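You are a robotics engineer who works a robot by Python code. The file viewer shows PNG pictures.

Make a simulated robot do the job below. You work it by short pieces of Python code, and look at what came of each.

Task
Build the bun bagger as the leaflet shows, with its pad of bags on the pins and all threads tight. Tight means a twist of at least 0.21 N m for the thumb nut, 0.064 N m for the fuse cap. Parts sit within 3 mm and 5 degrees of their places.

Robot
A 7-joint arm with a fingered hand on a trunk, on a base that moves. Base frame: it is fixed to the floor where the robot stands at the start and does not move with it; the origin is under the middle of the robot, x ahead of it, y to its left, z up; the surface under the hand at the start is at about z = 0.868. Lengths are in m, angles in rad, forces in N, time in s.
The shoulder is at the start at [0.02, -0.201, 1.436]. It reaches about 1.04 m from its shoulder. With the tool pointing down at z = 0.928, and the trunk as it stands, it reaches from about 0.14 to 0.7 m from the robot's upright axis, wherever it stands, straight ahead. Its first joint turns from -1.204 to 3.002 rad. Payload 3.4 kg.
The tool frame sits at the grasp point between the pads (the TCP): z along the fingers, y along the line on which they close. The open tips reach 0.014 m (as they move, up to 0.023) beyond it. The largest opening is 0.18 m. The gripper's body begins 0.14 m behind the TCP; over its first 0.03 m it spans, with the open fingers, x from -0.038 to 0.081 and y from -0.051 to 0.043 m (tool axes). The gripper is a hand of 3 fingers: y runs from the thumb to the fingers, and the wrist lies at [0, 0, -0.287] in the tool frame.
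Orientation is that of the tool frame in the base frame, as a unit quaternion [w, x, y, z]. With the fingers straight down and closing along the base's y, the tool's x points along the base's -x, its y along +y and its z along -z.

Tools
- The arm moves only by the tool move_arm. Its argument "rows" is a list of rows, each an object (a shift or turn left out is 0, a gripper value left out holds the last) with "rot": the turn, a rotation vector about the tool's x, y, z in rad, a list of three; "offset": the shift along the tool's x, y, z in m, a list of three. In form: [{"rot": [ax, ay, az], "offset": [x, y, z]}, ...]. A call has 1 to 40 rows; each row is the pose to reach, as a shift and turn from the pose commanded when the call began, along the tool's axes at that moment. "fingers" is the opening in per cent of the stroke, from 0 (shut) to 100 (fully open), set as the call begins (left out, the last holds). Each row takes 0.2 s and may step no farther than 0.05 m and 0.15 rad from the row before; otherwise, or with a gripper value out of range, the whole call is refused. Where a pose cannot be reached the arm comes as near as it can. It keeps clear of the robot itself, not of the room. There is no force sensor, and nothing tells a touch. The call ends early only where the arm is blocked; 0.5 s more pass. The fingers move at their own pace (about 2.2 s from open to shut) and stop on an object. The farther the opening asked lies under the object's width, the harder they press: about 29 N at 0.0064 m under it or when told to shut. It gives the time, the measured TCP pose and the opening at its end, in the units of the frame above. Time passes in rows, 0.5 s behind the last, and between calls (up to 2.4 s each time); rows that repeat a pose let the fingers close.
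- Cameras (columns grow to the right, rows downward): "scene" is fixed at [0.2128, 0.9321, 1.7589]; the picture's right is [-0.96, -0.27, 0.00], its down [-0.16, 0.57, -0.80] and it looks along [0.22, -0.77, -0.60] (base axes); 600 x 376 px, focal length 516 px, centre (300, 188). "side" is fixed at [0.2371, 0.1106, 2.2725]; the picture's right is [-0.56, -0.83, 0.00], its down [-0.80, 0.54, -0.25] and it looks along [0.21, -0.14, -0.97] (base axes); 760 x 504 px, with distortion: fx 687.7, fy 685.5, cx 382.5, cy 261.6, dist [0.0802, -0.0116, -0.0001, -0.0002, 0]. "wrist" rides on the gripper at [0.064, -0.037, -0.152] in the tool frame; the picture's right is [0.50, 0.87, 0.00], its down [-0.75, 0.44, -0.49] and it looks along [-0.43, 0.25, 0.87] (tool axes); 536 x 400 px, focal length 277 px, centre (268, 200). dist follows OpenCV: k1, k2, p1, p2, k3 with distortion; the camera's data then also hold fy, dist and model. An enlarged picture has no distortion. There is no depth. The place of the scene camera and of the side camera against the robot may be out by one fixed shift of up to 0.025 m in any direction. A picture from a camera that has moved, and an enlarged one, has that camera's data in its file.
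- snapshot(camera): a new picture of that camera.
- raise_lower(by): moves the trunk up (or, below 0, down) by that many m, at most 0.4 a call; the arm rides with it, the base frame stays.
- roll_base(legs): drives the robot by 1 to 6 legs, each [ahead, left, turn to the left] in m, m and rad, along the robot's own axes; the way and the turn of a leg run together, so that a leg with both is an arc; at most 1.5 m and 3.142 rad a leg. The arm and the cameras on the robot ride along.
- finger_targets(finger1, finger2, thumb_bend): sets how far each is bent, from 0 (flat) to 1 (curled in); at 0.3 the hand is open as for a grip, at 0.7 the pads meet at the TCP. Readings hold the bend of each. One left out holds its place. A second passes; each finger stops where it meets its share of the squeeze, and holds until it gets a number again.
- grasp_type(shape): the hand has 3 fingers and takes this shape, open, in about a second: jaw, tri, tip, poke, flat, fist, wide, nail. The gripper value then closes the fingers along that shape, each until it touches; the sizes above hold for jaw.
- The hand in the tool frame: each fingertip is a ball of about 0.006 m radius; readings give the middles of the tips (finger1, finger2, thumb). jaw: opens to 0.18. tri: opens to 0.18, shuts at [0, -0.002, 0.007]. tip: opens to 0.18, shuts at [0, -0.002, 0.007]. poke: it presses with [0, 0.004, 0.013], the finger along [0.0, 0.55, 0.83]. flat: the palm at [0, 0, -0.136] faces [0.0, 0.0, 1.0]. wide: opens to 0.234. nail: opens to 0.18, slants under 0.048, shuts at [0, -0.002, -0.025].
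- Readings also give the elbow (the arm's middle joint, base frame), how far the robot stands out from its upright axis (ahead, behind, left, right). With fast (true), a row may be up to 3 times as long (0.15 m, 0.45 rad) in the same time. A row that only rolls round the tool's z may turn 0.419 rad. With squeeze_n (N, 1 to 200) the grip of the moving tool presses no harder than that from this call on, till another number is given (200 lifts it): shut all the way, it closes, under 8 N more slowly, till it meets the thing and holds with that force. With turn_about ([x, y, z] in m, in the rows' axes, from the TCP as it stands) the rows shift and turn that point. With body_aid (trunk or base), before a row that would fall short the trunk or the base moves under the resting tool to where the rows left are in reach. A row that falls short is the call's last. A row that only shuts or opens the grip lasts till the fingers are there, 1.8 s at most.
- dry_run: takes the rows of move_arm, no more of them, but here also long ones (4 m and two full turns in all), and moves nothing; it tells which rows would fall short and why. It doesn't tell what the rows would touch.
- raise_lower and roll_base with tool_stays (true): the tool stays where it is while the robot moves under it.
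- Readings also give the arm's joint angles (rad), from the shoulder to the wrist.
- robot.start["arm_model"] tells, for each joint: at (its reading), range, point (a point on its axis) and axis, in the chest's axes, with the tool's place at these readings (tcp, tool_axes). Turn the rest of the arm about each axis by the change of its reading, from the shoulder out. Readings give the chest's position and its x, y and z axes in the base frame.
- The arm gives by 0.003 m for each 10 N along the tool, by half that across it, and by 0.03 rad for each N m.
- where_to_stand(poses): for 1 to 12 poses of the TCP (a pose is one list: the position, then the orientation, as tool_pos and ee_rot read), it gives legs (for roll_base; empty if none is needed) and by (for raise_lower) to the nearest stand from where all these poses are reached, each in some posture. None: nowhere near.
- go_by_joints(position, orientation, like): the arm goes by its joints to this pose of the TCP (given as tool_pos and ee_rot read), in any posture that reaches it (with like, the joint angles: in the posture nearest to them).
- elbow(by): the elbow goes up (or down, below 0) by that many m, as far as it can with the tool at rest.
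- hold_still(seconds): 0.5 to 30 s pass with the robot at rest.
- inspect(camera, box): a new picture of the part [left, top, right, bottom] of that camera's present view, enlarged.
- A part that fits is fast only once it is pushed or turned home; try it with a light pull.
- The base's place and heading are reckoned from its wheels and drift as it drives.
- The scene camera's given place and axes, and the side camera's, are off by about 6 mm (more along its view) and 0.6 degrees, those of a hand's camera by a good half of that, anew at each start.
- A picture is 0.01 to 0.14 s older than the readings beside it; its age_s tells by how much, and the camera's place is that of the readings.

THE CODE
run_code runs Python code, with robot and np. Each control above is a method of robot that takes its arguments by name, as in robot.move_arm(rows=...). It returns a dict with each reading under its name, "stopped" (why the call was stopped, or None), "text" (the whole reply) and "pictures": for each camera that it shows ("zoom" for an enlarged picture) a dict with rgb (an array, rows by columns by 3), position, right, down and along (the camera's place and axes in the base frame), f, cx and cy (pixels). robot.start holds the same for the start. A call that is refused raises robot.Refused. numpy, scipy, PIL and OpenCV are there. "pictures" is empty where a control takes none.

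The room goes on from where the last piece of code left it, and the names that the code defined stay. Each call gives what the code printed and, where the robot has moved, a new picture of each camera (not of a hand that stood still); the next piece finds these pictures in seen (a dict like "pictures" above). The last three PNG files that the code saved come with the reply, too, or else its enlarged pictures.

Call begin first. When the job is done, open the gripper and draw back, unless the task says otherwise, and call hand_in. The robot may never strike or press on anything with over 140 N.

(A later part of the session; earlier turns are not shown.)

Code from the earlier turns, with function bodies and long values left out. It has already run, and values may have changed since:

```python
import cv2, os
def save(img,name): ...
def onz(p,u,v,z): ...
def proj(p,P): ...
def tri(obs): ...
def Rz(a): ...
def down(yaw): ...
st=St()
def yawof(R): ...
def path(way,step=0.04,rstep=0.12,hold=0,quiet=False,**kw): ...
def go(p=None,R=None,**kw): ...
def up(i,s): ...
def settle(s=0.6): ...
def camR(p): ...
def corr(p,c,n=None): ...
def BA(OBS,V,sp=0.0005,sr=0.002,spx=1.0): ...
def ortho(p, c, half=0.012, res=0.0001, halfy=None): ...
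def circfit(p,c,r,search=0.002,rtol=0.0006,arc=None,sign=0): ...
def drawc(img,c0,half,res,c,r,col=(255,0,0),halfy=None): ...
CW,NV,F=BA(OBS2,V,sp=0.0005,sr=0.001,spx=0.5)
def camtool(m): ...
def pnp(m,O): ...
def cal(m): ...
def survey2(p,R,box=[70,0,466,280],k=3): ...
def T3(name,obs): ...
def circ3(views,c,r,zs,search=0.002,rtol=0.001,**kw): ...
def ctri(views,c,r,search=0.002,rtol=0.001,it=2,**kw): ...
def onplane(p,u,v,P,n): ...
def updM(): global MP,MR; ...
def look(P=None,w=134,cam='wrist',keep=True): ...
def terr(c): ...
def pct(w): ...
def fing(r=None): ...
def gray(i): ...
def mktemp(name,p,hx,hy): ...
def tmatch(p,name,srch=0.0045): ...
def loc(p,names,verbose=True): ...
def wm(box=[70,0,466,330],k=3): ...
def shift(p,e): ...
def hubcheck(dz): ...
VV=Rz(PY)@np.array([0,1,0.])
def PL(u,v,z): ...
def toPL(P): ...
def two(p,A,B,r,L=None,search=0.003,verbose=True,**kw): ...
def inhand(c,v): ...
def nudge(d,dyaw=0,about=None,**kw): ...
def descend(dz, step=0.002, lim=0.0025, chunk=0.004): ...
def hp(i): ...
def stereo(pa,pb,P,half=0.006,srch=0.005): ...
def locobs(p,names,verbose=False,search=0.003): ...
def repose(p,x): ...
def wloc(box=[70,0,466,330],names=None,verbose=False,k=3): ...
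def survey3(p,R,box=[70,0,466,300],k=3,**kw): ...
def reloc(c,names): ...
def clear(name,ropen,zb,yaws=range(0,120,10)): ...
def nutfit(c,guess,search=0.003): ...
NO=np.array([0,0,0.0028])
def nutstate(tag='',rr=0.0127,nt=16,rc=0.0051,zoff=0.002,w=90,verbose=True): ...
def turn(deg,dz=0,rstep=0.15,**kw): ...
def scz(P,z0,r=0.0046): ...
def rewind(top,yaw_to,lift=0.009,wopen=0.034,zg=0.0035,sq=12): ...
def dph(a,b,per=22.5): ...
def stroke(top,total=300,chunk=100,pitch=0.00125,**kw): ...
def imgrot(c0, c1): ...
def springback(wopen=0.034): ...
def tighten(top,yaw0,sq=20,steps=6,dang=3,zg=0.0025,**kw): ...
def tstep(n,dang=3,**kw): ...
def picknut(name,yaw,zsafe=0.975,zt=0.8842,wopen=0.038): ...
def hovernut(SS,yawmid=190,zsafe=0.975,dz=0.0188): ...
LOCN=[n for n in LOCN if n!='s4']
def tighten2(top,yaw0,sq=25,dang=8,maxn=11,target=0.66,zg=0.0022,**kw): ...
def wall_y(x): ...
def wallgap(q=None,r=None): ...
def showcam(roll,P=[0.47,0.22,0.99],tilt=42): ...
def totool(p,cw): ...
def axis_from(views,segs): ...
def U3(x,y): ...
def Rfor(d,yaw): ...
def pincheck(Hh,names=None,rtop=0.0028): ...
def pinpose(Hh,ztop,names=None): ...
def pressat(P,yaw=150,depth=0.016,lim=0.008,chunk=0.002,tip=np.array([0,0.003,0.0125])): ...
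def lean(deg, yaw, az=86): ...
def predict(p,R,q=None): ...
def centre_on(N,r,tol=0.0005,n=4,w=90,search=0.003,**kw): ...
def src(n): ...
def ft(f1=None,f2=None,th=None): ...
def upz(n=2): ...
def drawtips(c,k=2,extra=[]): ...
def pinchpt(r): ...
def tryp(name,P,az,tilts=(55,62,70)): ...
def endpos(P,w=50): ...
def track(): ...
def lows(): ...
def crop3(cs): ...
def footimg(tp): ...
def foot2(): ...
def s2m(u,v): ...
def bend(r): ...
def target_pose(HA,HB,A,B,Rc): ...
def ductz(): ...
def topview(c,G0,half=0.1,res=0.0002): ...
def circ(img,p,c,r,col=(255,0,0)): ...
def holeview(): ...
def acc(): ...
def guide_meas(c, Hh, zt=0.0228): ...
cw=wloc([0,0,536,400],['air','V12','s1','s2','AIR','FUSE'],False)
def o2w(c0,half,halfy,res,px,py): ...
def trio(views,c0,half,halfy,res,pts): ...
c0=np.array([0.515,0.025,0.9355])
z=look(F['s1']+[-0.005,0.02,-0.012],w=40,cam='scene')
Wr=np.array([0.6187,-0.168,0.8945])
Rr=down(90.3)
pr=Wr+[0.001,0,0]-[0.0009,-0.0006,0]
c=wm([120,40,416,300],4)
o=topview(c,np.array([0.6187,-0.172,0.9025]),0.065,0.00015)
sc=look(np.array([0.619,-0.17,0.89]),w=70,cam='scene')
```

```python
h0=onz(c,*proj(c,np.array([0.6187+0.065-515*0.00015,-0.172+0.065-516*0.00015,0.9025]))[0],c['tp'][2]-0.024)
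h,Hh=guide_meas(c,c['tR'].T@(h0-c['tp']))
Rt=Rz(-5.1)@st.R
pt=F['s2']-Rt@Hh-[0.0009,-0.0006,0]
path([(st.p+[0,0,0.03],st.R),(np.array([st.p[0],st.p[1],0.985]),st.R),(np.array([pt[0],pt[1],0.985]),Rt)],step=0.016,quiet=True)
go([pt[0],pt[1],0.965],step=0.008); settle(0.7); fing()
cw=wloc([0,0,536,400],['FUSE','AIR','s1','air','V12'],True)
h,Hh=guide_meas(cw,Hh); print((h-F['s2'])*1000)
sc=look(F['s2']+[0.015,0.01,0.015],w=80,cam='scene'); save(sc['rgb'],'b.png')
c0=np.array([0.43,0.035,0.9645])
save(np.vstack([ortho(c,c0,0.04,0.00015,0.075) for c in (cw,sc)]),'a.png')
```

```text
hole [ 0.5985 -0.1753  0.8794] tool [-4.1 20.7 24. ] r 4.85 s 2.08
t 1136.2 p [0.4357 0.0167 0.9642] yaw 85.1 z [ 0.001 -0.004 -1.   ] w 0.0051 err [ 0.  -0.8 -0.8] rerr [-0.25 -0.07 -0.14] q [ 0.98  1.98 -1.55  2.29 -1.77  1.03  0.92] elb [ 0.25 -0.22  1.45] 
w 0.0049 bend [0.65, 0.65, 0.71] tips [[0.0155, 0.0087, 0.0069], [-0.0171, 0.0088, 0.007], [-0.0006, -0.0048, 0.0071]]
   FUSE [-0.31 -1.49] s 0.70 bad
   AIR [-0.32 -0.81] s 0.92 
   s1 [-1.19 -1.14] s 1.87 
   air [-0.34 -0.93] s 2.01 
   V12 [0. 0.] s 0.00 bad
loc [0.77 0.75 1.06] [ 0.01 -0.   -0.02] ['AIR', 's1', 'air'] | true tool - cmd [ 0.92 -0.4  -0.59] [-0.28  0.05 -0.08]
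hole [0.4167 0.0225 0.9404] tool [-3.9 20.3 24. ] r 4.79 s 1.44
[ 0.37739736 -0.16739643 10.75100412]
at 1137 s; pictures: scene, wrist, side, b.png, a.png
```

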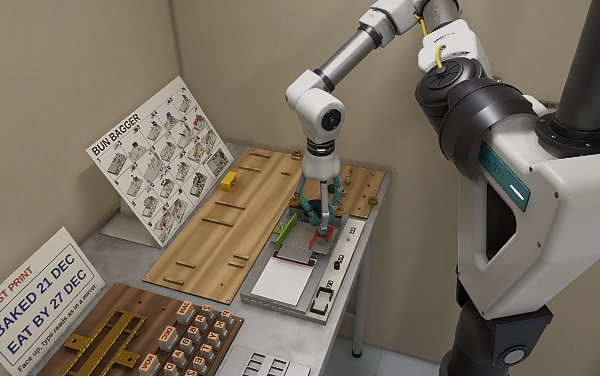

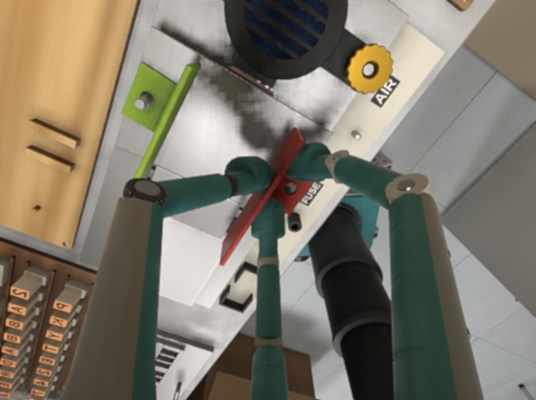

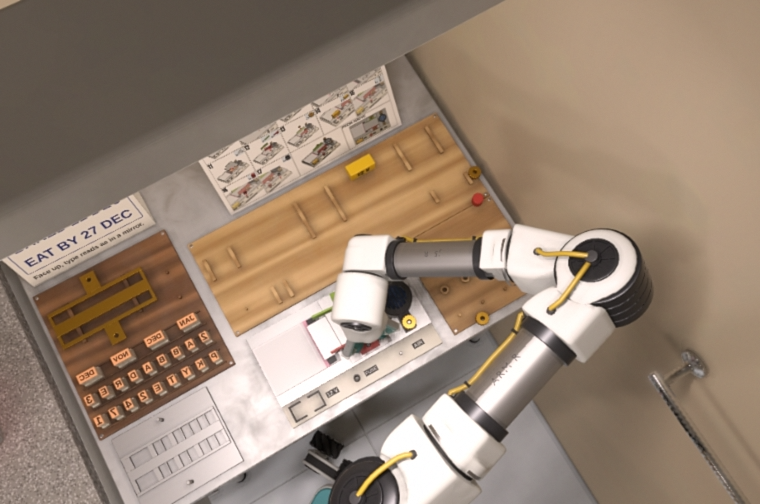

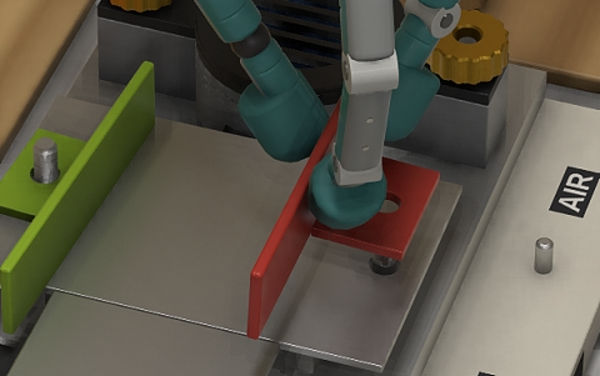

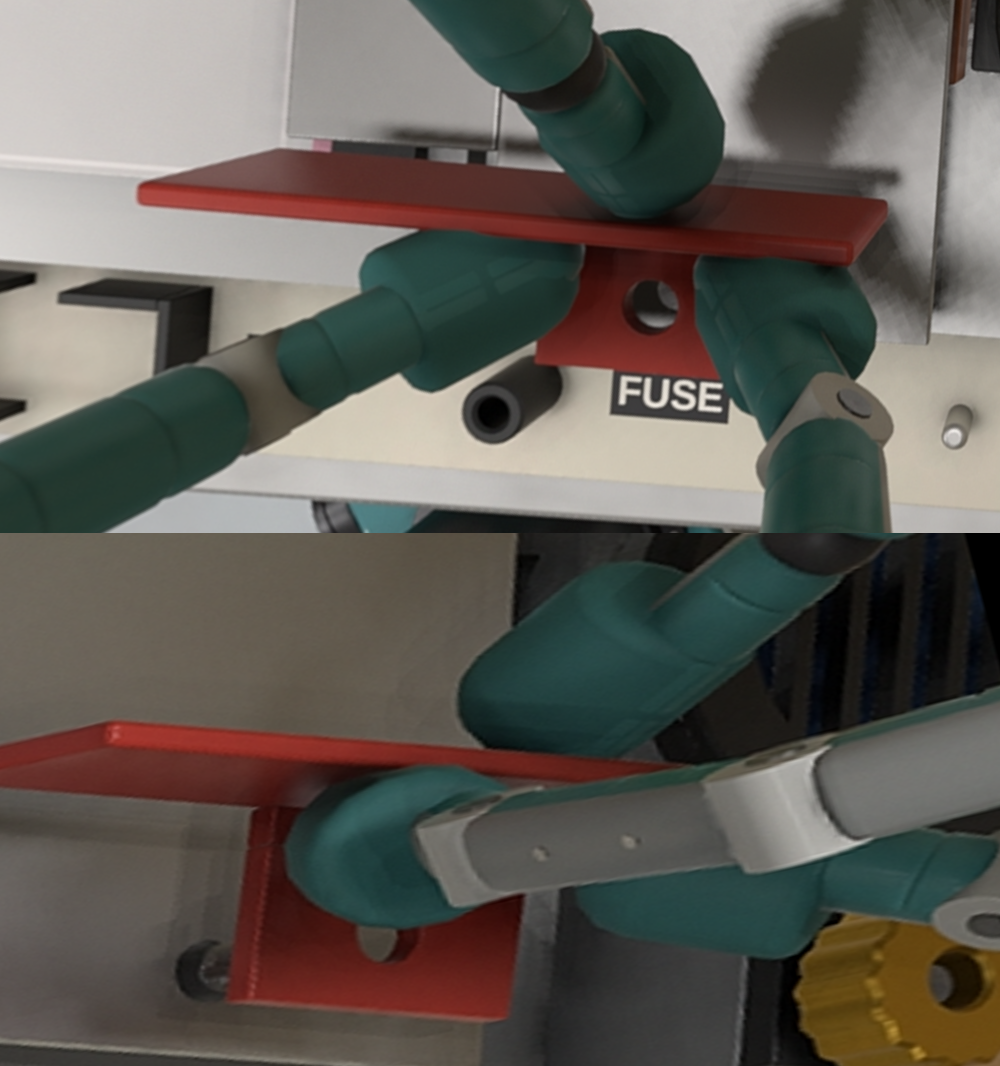

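```python
trio([cw,sc],c0,0.04,0.075,0.00015,[(538,363),(246,468)]);trio([cw,sc],c0,0.04,0.075,0.00015,[(140,194),(110,200)])
nudge([-0.0003,0.0001,-0.005],step=0.002,quiet=True); settle(0.5)
z=look(F['s2'],w=30); a_=z['rgb']
descend(0.007,step=0.001,lim=0.0025,chunk=0.0035)
z=look(F['s2'],w=30); save(np.hstack([a_,z['rgb']]),'a.png')
sc=look(F['s2'],w=70,cam='scene'); save(sc['rgb'],'b.png')
```

```text
[0.4059 0.0437 0.9372] [-70.1 109.9] [[0.0, 0.0], [-0.0, 0.0]]
[0.4405 0.0911 0.9622] [-39.3 159.9] [[-0.3, -0.0], [0.3, 0.0]]
  z cmd 0.9565 held up -0.5 mm, xy err [ 1.5 -0.1] rot [-0.31  0.06 -0.14] w 0.0043
  z cmd 0.9530 held up -0.7 mm, xy err [ 0.8 -0.9] rot [-0.24  0.03  0.02] w 0.0082
at 1141 s; pictures: scene, wrist, side, a.png, b.png
```

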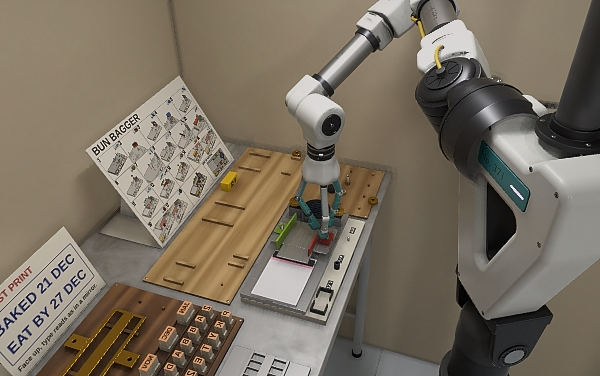

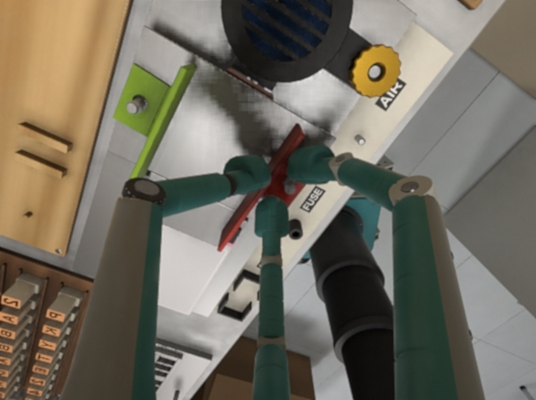

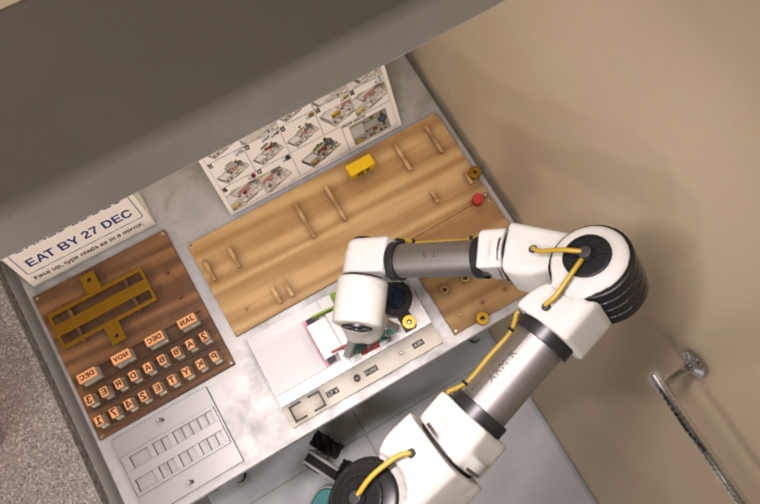

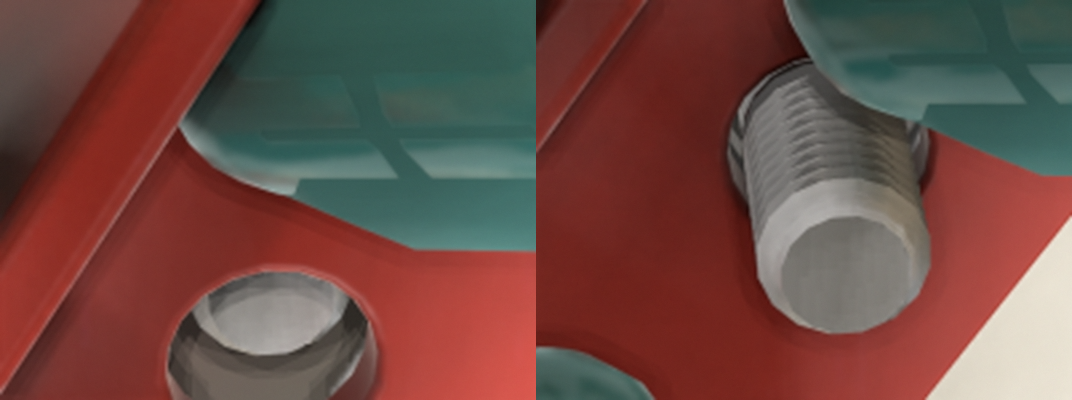

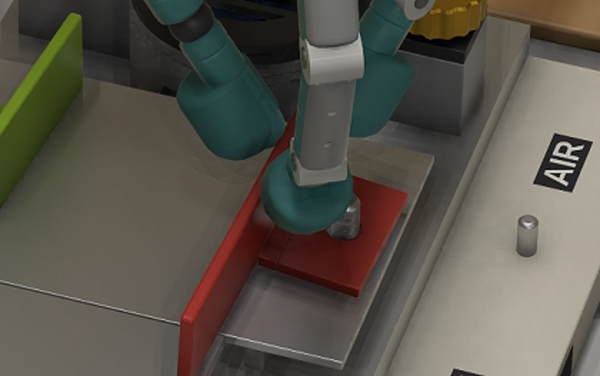

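```python
fing()
ft(bend(0.026),bend(0.026),bend(0.014))
go(st.p+[0,0,0.012],step=0.005,quiet=True); go([0.47,0.03,0.985],down(120),fingers=55,quiet=True); settle(0.7)
cw=wloc([0,0,536,400],['air','V12','s1','s2','AIR','FUSE'],False)
sc=look(np.array([0.474,0.03,0.92]),w=110,cam='scene'); save(sc['rgb'],'b.png')
c0=np.array([0.474,0.03,0.9385])
save(np.hstack([ortho(c,c0,0.08,0.0002,0.075) for c in (cw,sc)]),'a.png')
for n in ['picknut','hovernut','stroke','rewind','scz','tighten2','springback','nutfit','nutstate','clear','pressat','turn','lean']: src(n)
```

```text
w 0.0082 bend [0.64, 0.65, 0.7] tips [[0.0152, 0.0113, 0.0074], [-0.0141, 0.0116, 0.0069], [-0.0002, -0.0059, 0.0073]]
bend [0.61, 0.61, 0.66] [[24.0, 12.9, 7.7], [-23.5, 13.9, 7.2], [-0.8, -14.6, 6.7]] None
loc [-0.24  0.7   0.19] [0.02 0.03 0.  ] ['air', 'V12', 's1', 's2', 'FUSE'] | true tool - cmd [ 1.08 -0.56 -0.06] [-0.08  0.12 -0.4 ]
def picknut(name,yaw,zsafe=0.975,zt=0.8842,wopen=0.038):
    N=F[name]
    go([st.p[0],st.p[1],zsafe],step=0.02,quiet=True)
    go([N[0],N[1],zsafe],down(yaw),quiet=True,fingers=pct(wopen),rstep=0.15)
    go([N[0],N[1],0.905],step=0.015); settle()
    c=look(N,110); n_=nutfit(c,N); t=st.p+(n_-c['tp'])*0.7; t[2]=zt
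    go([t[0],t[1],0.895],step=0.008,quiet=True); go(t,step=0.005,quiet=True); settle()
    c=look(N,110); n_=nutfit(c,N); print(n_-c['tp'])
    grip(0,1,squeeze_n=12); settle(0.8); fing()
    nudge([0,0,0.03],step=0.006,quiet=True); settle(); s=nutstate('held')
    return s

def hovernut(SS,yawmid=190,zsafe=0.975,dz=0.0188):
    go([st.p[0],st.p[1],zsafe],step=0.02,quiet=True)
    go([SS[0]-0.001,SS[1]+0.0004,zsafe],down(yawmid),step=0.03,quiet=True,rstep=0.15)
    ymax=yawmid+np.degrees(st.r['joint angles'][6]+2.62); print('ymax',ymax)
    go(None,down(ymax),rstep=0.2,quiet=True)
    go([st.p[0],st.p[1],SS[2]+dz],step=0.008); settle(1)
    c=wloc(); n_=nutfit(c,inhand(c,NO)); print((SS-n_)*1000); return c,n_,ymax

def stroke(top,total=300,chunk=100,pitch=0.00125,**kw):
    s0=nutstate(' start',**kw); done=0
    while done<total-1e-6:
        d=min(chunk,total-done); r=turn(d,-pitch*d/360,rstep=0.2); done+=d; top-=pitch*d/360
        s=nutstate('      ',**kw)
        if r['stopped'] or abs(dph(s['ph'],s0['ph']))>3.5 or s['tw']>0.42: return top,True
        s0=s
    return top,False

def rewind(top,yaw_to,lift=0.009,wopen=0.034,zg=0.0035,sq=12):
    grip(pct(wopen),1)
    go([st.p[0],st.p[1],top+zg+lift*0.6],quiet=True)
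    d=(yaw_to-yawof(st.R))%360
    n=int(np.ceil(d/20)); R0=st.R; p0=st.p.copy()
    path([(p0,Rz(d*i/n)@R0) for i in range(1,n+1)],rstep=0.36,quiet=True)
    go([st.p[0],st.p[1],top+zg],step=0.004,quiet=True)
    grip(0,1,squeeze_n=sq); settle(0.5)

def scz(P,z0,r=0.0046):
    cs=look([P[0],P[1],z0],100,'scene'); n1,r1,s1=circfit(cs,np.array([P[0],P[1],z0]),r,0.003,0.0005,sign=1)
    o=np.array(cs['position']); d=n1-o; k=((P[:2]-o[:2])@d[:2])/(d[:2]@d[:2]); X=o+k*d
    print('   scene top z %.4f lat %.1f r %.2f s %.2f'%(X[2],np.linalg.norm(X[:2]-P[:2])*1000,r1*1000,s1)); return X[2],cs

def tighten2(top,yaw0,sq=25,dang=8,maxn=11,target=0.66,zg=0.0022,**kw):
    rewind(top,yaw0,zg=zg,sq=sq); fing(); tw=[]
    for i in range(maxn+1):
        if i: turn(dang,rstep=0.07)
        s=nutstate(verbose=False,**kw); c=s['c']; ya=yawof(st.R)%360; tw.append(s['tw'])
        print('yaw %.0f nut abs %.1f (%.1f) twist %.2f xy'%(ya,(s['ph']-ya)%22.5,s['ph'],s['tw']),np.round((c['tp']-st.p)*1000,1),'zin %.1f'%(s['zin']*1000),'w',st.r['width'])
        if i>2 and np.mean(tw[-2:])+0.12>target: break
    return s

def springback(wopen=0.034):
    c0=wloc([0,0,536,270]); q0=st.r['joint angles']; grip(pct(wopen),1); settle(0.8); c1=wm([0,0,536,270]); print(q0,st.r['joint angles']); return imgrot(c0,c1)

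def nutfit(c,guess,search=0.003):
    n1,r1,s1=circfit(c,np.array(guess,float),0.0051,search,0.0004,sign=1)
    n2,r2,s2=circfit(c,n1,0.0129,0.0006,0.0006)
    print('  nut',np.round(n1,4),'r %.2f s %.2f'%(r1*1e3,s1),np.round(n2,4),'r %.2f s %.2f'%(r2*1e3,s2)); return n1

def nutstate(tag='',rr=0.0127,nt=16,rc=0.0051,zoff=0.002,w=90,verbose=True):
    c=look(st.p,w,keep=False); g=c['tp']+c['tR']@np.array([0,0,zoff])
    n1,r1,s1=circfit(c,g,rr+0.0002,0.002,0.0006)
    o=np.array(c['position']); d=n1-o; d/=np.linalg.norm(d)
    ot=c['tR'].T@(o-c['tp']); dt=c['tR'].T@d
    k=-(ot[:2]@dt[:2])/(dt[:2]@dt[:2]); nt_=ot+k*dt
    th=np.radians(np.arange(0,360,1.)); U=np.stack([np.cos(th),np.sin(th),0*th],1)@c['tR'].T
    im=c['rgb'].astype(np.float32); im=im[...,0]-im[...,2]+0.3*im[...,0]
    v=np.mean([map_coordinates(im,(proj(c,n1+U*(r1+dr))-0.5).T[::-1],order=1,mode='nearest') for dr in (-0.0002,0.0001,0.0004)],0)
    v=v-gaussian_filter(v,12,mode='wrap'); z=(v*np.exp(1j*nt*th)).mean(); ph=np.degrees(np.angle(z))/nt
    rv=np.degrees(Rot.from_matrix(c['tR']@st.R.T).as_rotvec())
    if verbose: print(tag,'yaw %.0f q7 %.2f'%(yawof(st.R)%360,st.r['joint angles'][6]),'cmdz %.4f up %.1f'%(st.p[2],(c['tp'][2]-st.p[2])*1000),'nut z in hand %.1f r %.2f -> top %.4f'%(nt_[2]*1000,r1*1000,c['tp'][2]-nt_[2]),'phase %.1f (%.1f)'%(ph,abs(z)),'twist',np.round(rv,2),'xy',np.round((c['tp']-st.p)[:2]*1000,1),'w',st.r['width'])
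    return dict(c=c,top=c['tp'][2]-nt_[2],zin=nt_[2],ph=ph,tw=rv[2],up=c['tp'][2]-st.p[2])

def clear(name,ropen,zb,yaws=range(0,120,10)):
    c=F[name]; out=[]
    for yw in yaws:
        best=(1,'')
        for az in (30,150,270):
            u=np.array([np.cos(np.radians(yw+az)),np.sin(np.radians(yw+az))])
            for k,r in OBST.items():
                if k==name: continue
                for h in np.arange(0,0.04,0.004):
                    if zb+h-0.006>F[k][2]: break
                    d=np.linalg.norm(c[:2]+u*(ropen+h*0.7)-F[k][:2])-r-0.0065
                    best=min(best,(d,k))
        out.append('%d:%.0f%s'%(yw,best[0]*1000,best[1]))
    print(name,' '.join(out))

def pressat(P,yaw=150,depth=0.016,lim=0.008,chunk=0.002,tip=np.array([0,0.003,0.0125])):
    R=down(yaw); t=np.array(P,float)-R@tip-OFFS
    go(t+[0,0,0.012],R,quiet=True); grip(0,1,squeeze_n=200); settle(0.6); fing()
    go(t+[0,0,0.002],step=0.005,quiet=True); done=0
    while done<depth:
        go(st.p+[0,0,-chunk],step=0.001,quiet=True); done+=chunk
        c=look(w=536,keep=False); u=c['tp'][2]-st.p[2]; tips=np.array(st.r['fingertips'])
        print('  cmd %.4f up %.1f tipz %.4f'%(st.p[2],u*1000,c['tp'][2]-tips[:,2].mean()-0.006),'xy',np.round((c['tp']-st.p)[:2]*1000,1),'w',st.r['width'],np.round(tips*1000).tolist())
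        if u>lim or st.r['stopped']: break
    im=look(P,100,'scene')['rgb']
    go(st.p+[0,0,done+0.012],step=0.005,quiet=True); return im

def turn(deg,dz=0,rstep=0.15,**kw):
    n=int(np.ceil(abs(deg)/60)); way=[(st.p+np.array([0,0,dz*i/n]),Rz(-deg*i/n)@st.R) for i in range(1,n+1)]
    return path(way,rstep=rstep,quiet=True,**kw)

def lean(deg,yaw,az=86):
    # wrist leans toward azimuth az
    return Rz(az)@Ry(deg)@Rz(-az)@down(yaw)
at 1145 s; pictures: scene, wrist, side, b.png, a.png
```

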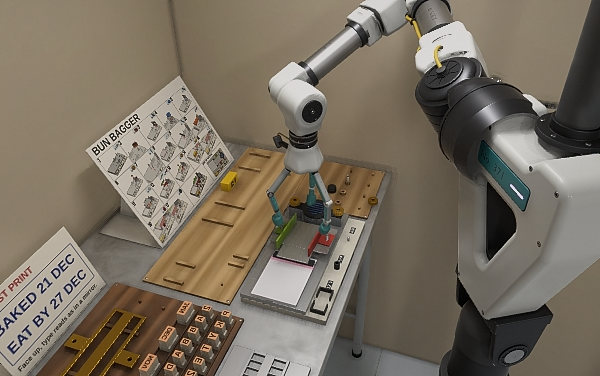

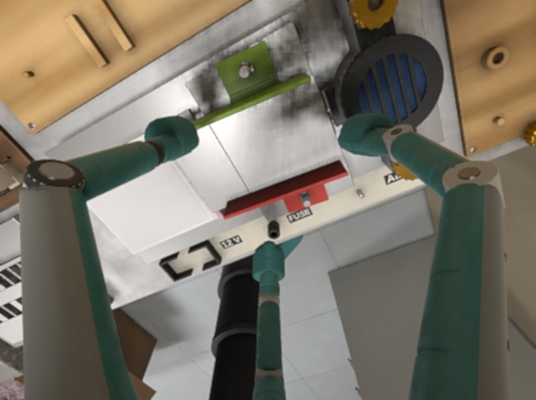

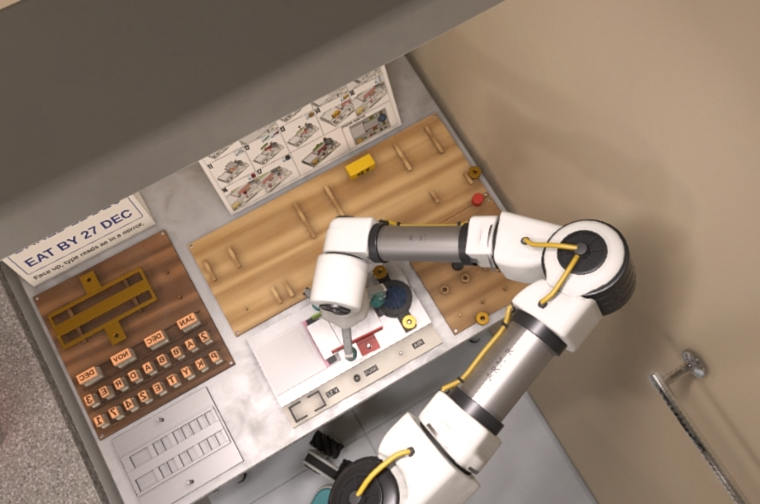

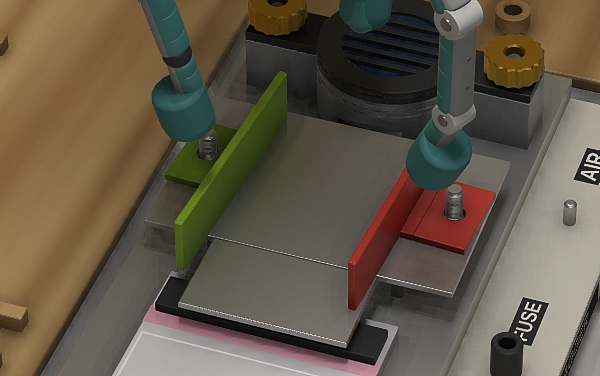

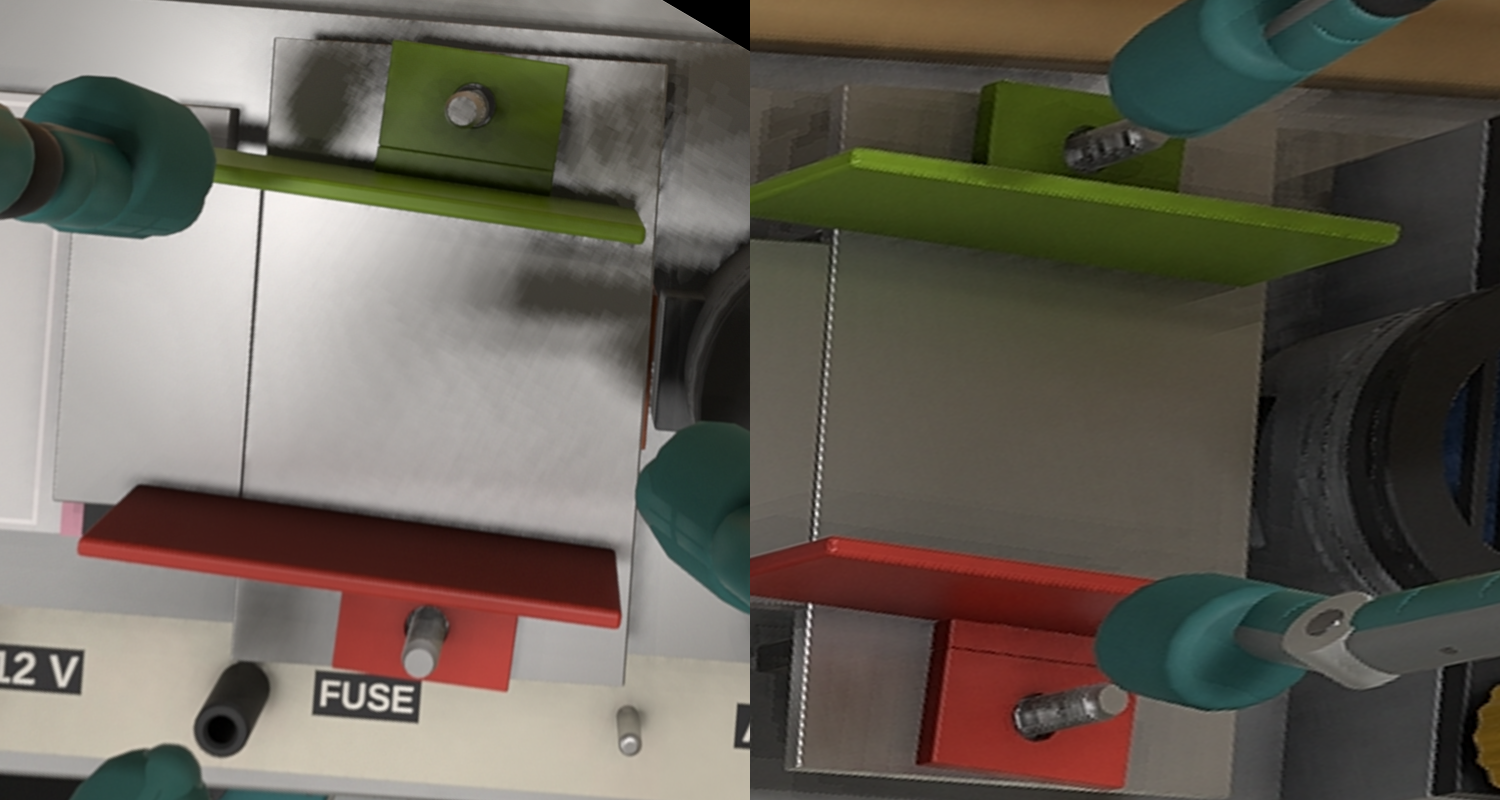

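```python
def gang(which,view=None,saveas=None):
    # angle of a guide's wall against the machine's v axis (deg, + = counter-clockwise), and its outer-edge u at the stud
    u0=0.0385 if which=='g' else -0.0385
    v=view or look(PL(u0,0.105,0.935),w=90,cam='scene')
    res=0.0001; us=np.arange(u0+0.016,u0-0.014,-res); vs=np.arange(0.052,0.158,0.001)
    X=np.array([[PL(u,w,0.9383) for w in (0,1)] for u in us]); P=X[:,0][:,None]+(X[:,1]-X[:,0])[:,None]*vs[None,:,None]
    uv=proj(v,P.reshape(-1,3)).astype(np.float32)-0.5
    im=cv2.remap(v['rgb'],uv[:,0].reshape(len(us),-1),uv[:,1].reshape(len(us),-1),cv2.INTER_LINEAR).astype(float)+1
    k=(im[...,1]-im[...,2])/im.sum(2)*((im[...,1]>im[...,0]*1.03)&(im[...,0]>im[...,2]*1.3)) if which=='g' else (im[...,0]-im[...,1])/im.sum(2)
    m=k>(0.2 if which=='g' else 0.3)
    pts=[(vs[j],us[np.argmax(m[:,j])]) for j in range(len(vs)) if m[:,j].any() and not m[0,j]]
    pts=np.array(pts); rng=np.random.default_rng(0); best=(0,None)
    for _ in range(400):
        a,b=pts[rng.choice(len(pts),2,replace=False)]
        if abs(a[0]-b[0])<0.02: continue
        s=(b[1]-a[1])/(b[0]-a[0]); ue=a[1]+s*(0.0898-a[0])
        if abs(ue-u0-0.00175)>0.003: continue
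        inl=abs(pts[:,1]-a[1]-s*(pts[:,0]-a[0]))<0.00025
        if inl.sum()>best[0]: best=(inl.sum(),inl)
    if best[1] is None: print(which,'no fit'); return None
    q=pts[best[1]]; s,i=np.polyfit(q[:,0]-0.0898,q[:,1],1); an=-np.degrees(np.arctan(s))
    print('guide',which,'angle %.2f  wall centre u %.1f'%(an,(i-0.00175)*1000),'n',len(q),'v range',np.round(q[[0,-1],0]*1000)); return an
gang('g'); gang('r'); print(NO,LOCN,F['nutD'])
LOCN[:]=['s1','s2','FUSE','AIR','air','V12']
clear('nutD',0.0255,0.879,range(0,360,20))
q=predict([0.3396,-0.2005,0.8842],down(130))
```

```text
guide g angle -3.80  wall centre u 39.0 n 61 v range [ 52. 158.]
guide r angle -3.17  wall centre u -38.6 n 64 v range [ 95. 158.]
[0.     0.     0.0028] ['AIR', 'FUSE', 'V12', 'h1', 'h2', 's2', 's1', 'peg1', 'peg2', 'air', 'scC', 'scD', 'd1', 'd2', 's3'] [ 0.33956831 -0.20054604  0.8813888 ]
nutD 0:12nutC 20:20nutC 40:24nutC 60:14nutC 80:7nutC 100:6nutC 120:12nutC 140:20nutC 160:24nutC 180:14nutC 200:7nutC 220:6nutC 240:12nutC 260:20nutC 280:24nutC 300:14nutC 320:7nutC 340:6nutC
ik err 0.0005 [ 1.05  2.25 -2.13  1.88 -1.48  0.57 -0.74] {'house': 0.1, 'elbow': 0.051, 'palm': 0.149, 'cam': 0.157, 'knuck': 0.115}
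at 1145 s; pictures: 3565_zoom.png, 3566_zoom.png
```

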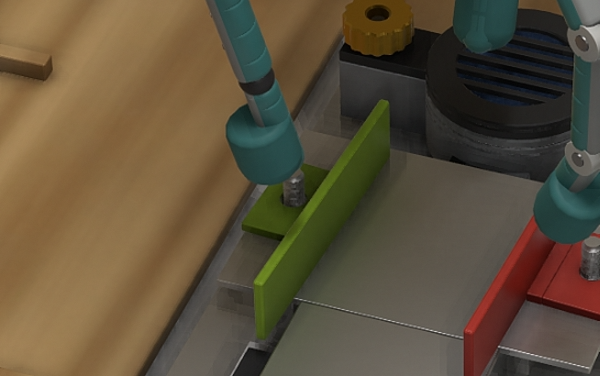

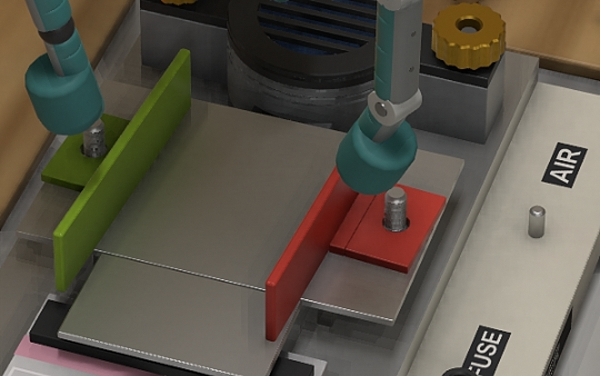

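```python
def square(which,bias=0.0,v=0.128,zb=0.925,u0=0.0380):
    s=1 if which=='g' else -1
    yaw=(85.4 if s>0 else 265.4)+0.25+bias; R=down(yaw)
    W=PL(s*u0,0.0898,zb+0.007); W=W+Rz(bias)@VV*(v-0.0898)
    p=W-R[:,1]*0.004-np.array([0.0010,-0.0005,0])
    y0=yawof(st.R)%360
    way=[(np.array([st.p[0],st.p[1],0.975]),st.R)]+[(np.array([st.p[0],st.p[1],0.975])*(1-t)+np.array([p[0],p[1],0.975])*t,down(y0+(yaw-y0)*t)) for t in (0.33,0.66,1)]
    path(way,quiet=True,rstep=0.14,fingers=25,squeeze_n=4)
    ft(bend(0.038),bend(0.038),bend(0.014))
    go(p,step=0.008); settle(0.5)
    ft(bend(0.030),bend(0.030),None); ft(bend(0.0245),bend(0.0245),0.690); ft(None,None,0.708)
    print(upz()*1000)
    ft(None,None,bend(0.014)); ft(bend(0.036),bend(0.036),None)
    go([p[0],p[1],0.975],step=0.012,quiet=True); settle(0.5)
square('g',0.5)
go([0.474,-0.02,0.99],quiet=True); settle(0.5); gang('g')
```

```text
bend [0.56, 0.56, 0.64] [[33.5, 19.5, 7.4], [-32.5, 19.1, 7.2], [-0.2, -20.5, 8.0]] None
t 1150.6 p [0.5167 0.0529 0.9318] yaw 86.2 z [ 0.003  0.003 -1.   ] w 0.0325 err [-1.  -0.5 -0.2] rerr [ 0.16 -0.17  0.04] q [ 0.93  1.72 -1.45  2.07 -1.76  1.08  0.94] elb [ 0.34 -0.2   1.4 ] 
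bend [0.59, 0.59, 0.66] [[27.1, 15.2, 6.5], [-26.6, 16.1, 7.3], [-0.1, -16.8, 7.8]] None
bend [0.62, 0.62, 0.69] [[22.0, 11.8, 6.0], [-21.7, 13.1, 7.2], [0.9, -9.0, 7.4]] None
bend [0.62, 0.62, 0.7] [[22.0, 11.8, 6.0], [-21.7, 13.1, 7.2], [0.3, -7.3, 8.1]] None
[ 0.85804889 -0.17387425 -0.38316438]
bend [0.62, 0.62, 0.66] [[22.0, 11.8, 6.0], [-21.7, 13.1, 7.2], [-0.3, -13.7, 7.1]] None
bend [0.56, 0.56, 0.66] [[32.1, 18.2, 7.1], [-31.3, 17.9, 6.6], [-0.1, -15.8, 8.0]] None
guide g angle -1.94  wall centre u 38.7 n 60 v range [ 52. 158.]
at 1160 s; pictures: scene, wrist, side, 3574_zoom.png, 3575_zoom.png, 3582_zoom.png
```

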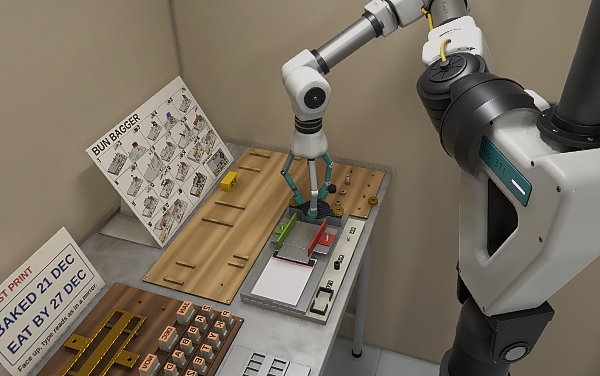

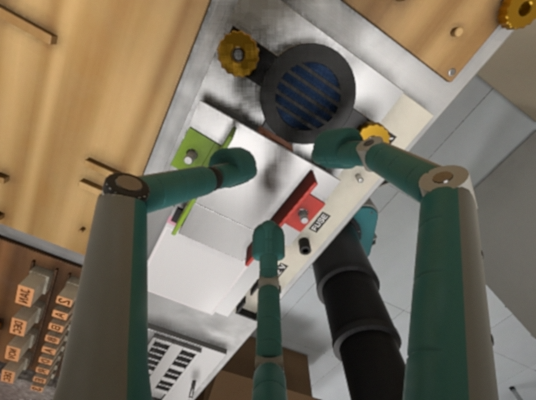

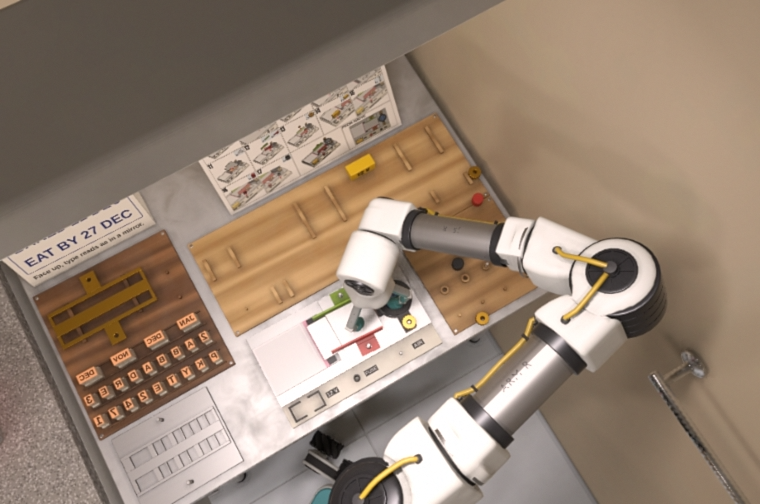

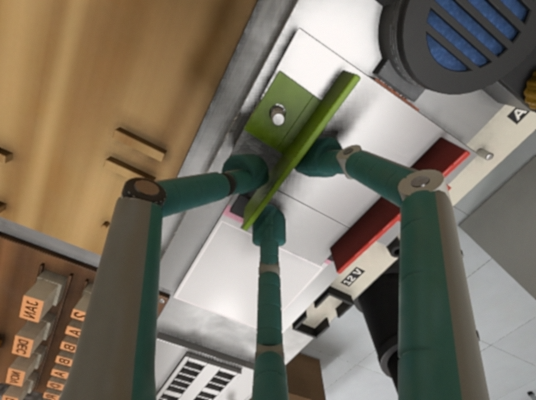

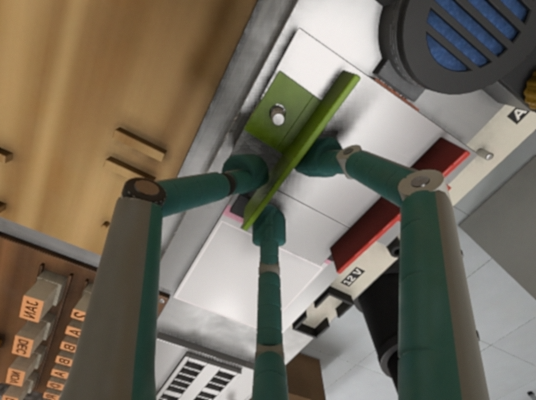

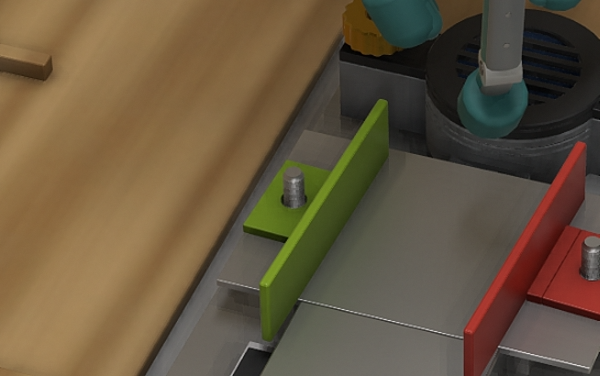

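```python
def square(which,bias=0.0,v=0.128,zb=0.925,u0=0.0380):
    s=1 if which=='g' else -1
    yaw=(85.4 if s>0 else 265.4)+0.25+bias; R=down(yaw)
    W=PL(s*u0,0.0898,zb+0.007); W=W+Rz(bias)@VV*(v-0.0898)
    p=W-R[:,1]*0.004-np.array([0.0010,-0.0005,0])
    y0=yawof(st.R)%360
    way=[(np.array([st.p[0],st.p[1],0.975]),st.R)]+[(np.array([st.p[0],st.p[1],0.975])*(1-t)+np.array([p[0],p[1],0.975])*t,down(y0+(yaw-y0)*t)) for t in (0.33,0.66,1)]
    path(way,quiet=True,rstep=0.14,fingers=25,squeeze_n=8)
    ft(bend(0.038),bend(0.038),bend(0.014))
    go(p,step=0.008,quiet=True); settle(0.5)
    ft(bend(0.030),bend(0.030),None); ft(bend(0.0245),bend(0.0245),0.690); ft(None,None,0.702); ft(None,None,0.712)
    ft(None,None,bend(0.014)); ft(bend(0.036),bend(0.036),None)
    go([p[0],p[1],0.975],step=0.012,quiet=True); settle(0.5)
square('g',0.5)
square('r',0.5)
go([0.474,-0.03,0.995],down(200),quiet=True); settle(0.5); gang('g'); gang('r')
```

```text
bend [0.56, 0.56, 0.66] [[33.2, 19.3, 6.9], [-31.8, 19.1, 7.4], [-0.4, -14.6, 7.9]] None
bend [0.59, 0.59, 0.66] [[26.8, 15.9, 7.1], [-26.6, 15.8, 6.0], [-0.4, -14.6, 7.9]] None
bend [0.62, 0.62, 0.69] [[20.5, 12.0, 6.5], [-21.5, 11.8, 6.6], [-0.1, -7.2, 7.9]] None
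bend [0.62, 0.62, 0.7] [[20.5, 12.0, 6.5], [-21.5, 11.8, 6.6], [-0.1, -6.1, 8.3]] None
bend [0.62, 0.62, 0.71] [[20.5, 12.0, 6.5], [-21.5, 11.8, 6.6], [-0.3, -4.1, 5.6]] None
bend [0.62, 0.62, 0.66] [[20.5, 12.0, 6.5], [-21.5, 11.8, 6.6], [-0.5, -15.0, 7.1]] None
bend [0.56, 0.56, 0.66] [[31.9, 18.4, 6.9], [-33.2, 18.3, 6.7], [-0.5, -15.0, 7.1]] None
bend [0.56, 0.56, 0.66] [[32.6, 19.2, 7.2], [-33.2, 19.4, 7.7], [0.8, -15.8, 6.9]] None
bend [0.59, 0.59, 0.66] [[26.7, 16.7, 6.7], [-26.8, 15.9, 7.0], [0.8, -15.8, 6.9]] None
bend [0.62, 0.62, 0.69] [[20.9, 11.6, 7.1], [-21.0, 11.2, 6.7], [-0.1, -8.5, 6.8]] None
bend [0.62, 0.62, 0.7] [[20.9, 11.6, 7.1], [-21.0, 11.2, 6.7], [-0.1, -7.1, 7.3]] None
bend [0.62, 0.62, 0.71] [[20.9, 11.6, 7.1], [-21.0, 11.2, 6.7], [0.1, -3.8, 6.9]] None
bend [0.62, 0.62, 0.67] [[20.9, 11.6, 7.1], [-21.0, 11.2, 6.7], [-0.3, -14.3, 7.2]] None
bend [0.56, 0.56, 0.66] [[31.7, 17.7, 6.8], [-32.4, 19.1, 6.4], [0.0, -15.0, 8.2]] None
guide g angle 0.67  wall centre u 39.2 n 64 v range [ 52. 158.]
guide r angle 0.44  wall centre u -38.3 n 107 v range [ 52. 158.]
at 1192 s; pictures: scene, wrist, side, 3611_zoom.png, 3612_zoom.png
```

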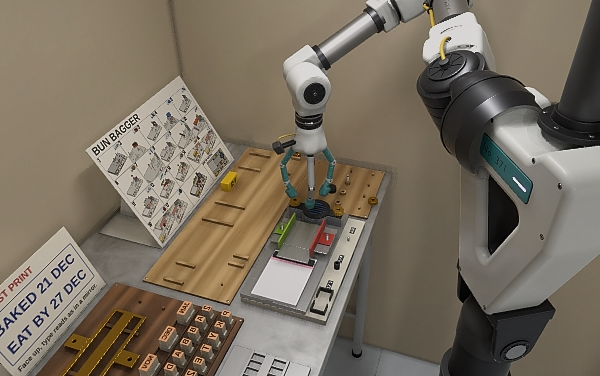

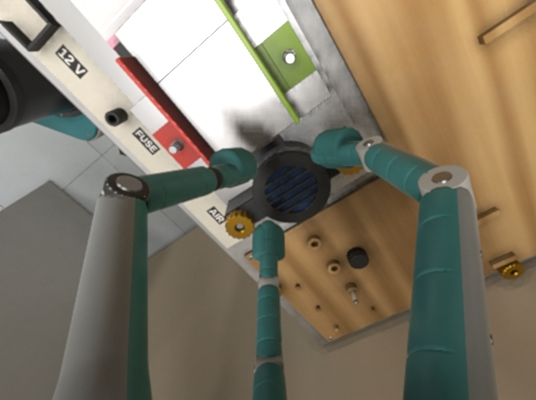

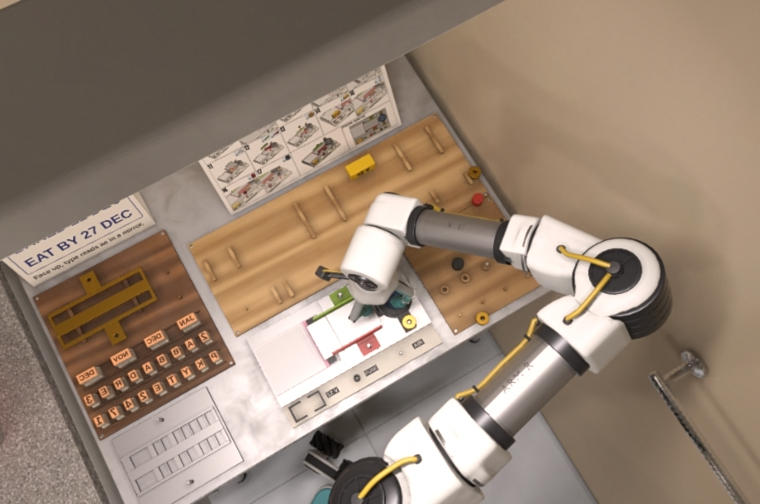

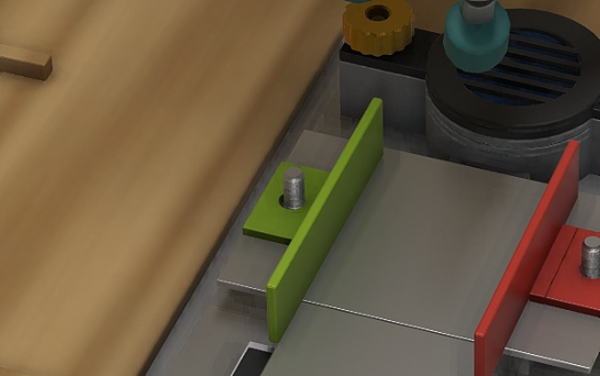

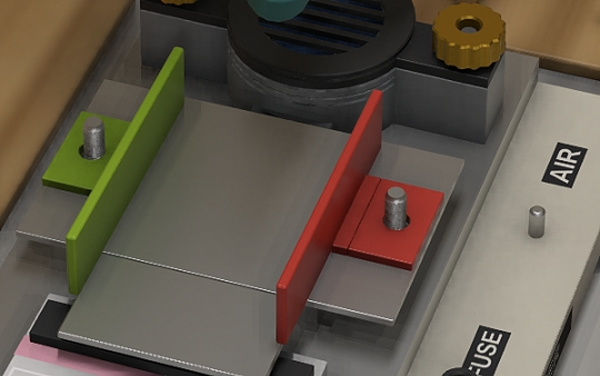

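```python
robot.grasp_type(shape='jaw')
go([0.40,-0.13,0.98],down(135),quiet=True,fingers=pct(0.038),squeeze_n=12)
s=picknut('nutD',135,zt=0.8851)
save(s['c']['rgb'],'a.png'); print(wallgap())
```

```text
t 1199.7 p [ 0.3405 -0.2011  0.9054] yaw 135.0 z [ 0.005 -0.004 -1.   ] w 0.0389 err [ 0.9 -0.6  0.4] rerr [-0.24 -0.27 -0.03] q [ 1.15  2.33 -2.1   1.92 -1.55  0.68 -0.82] elb [ 0.11 -0.22  1.47] 
  nut [ 0.3389 -0.2023  0.8814] r 5.10 s 2.47 [ 0.3391 -0.2023  0.8814] r 12.94 s 1.22
  nut [ 0.3389 -0.2016  0.8814] r 5.10 s 2.27 [ 0.3391 -0.2016  0.8814] r 12.83 s 1.14
[ 0.00019186 -0.00034758 -0.00405428]
w 0.0247 bend [0.65, 0.65, 0.65] tips [[0.0148, 0.0094, 0.007], [-0.016, 0.0086, 0.0073], [0.0003, -0.0153, 0.0055]]
held yaw 135 q7 -0.83 cmdz 0.9151 up 1.0 nut z in hand 2.8 r 12.83 -> top 0.9134 phase 3.4 (8.0) twist [-0.22 -0.35  0.12] xy [ 1.4 -2.2] w 0.0251
{'house': 0.102, 'elbow': 0.054, 'palm': 0.15, 'cam': 0.166, 'knuck': 0.133}
at 1207 s; pictures: scene, wrist, side, a.png
```

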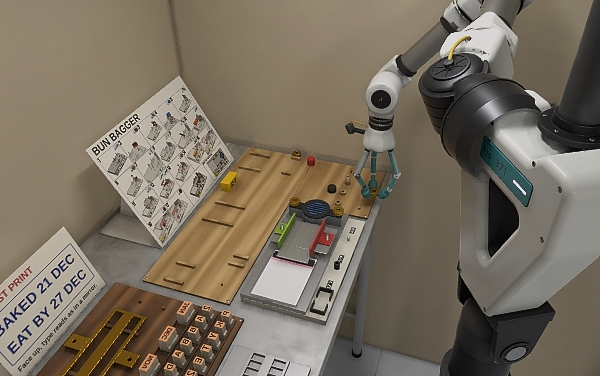

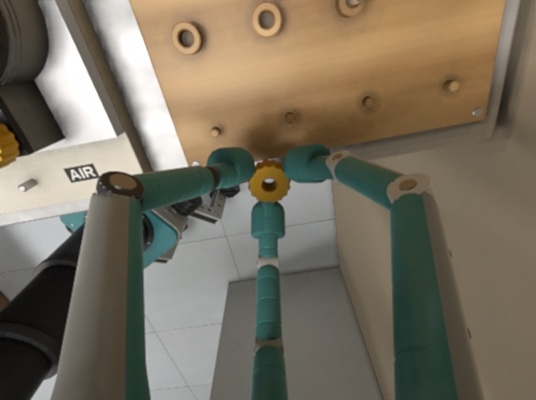

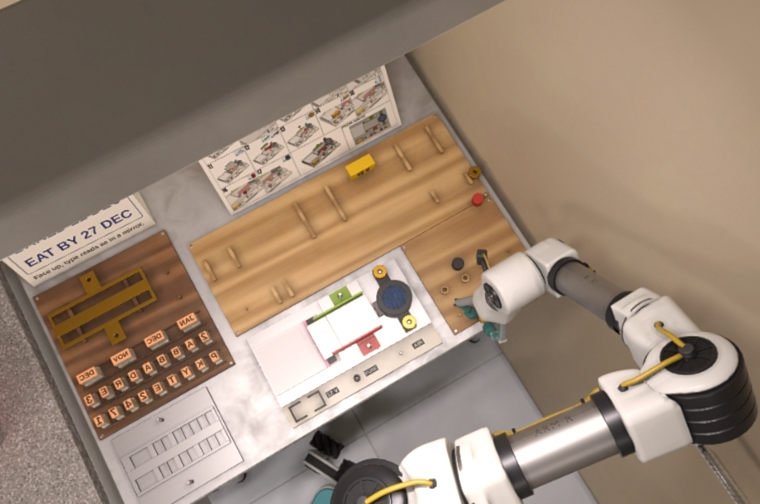

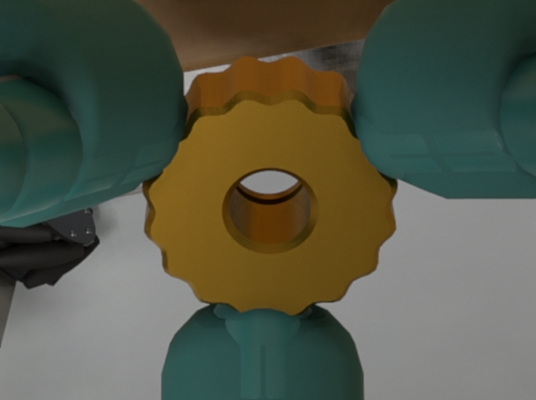

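```python
SS=F['s2']; NO=np.array([0,0,0.0033])
go([st.p[0],st.p[1],0.975],step=0.02,quiet=True)
go([SS[0]-0.001,SS[1]+0.0004,0.975],down(190),step=0.03,quiet=True,rstep=0.14)
go(None,down(265.8),rstep=0.2,quiet=True)
go([st.p[0],st.p[1],SS[2]+0.0205],step=0.008); settle(1)
c=wloc(names=['FUSE','AIR','air','V12','s1'],box=[0,0,536,330]); n_=nutfit(c,inhand(c,NO)); print((SS-n_)*1000)
s=nutstate('hover')
sc=look(SS,w=60,cam='scene'); save(sc['rgb'],'b.png'); save(c['rgb'],'a.png')
```

```text
t 1213.9 p [0.4157 0.0232 0.9497] yaw 265.4 z [ 0.004 -0.002 -1.   ] w 0.0251 err [ 0.4  0.1 -0.5] rerr [-0.09 -0.24 -0.42] q [ 0.91  1.95 -1.59  2.31 -1.87  0.95 -2.13] elb [ 0.27 -0.22  1.46] 
loc [-1.86  0.6  -0.1 ] [ 0.01  0.01 -0.  ] ['FUSE'] | true tool - cmd [ 1.84 -0.89 -0.06] [ 0.02 -0.16 -0.37]
  nut [0.4158 0.0228 0.9468] r 4.70 s 0.98 [0.4171 0.0227 0.9468] r 12.72 s 1.20
[  0.4426108   -0.09947955 -17.14129392]
hover yaw 266 q7 -2.13 cmdz 0.9502 up 0.1 nut z in hand 5.2 r 12.90 -> top 0.9451 phase 2.4 (10.6) twist [ 0.02 -0.18 -0.36] xy [ 3.7 -1.5] w 0.0251
at 1215 s; pictures: scene, wrist, side, b.png, a.png
```

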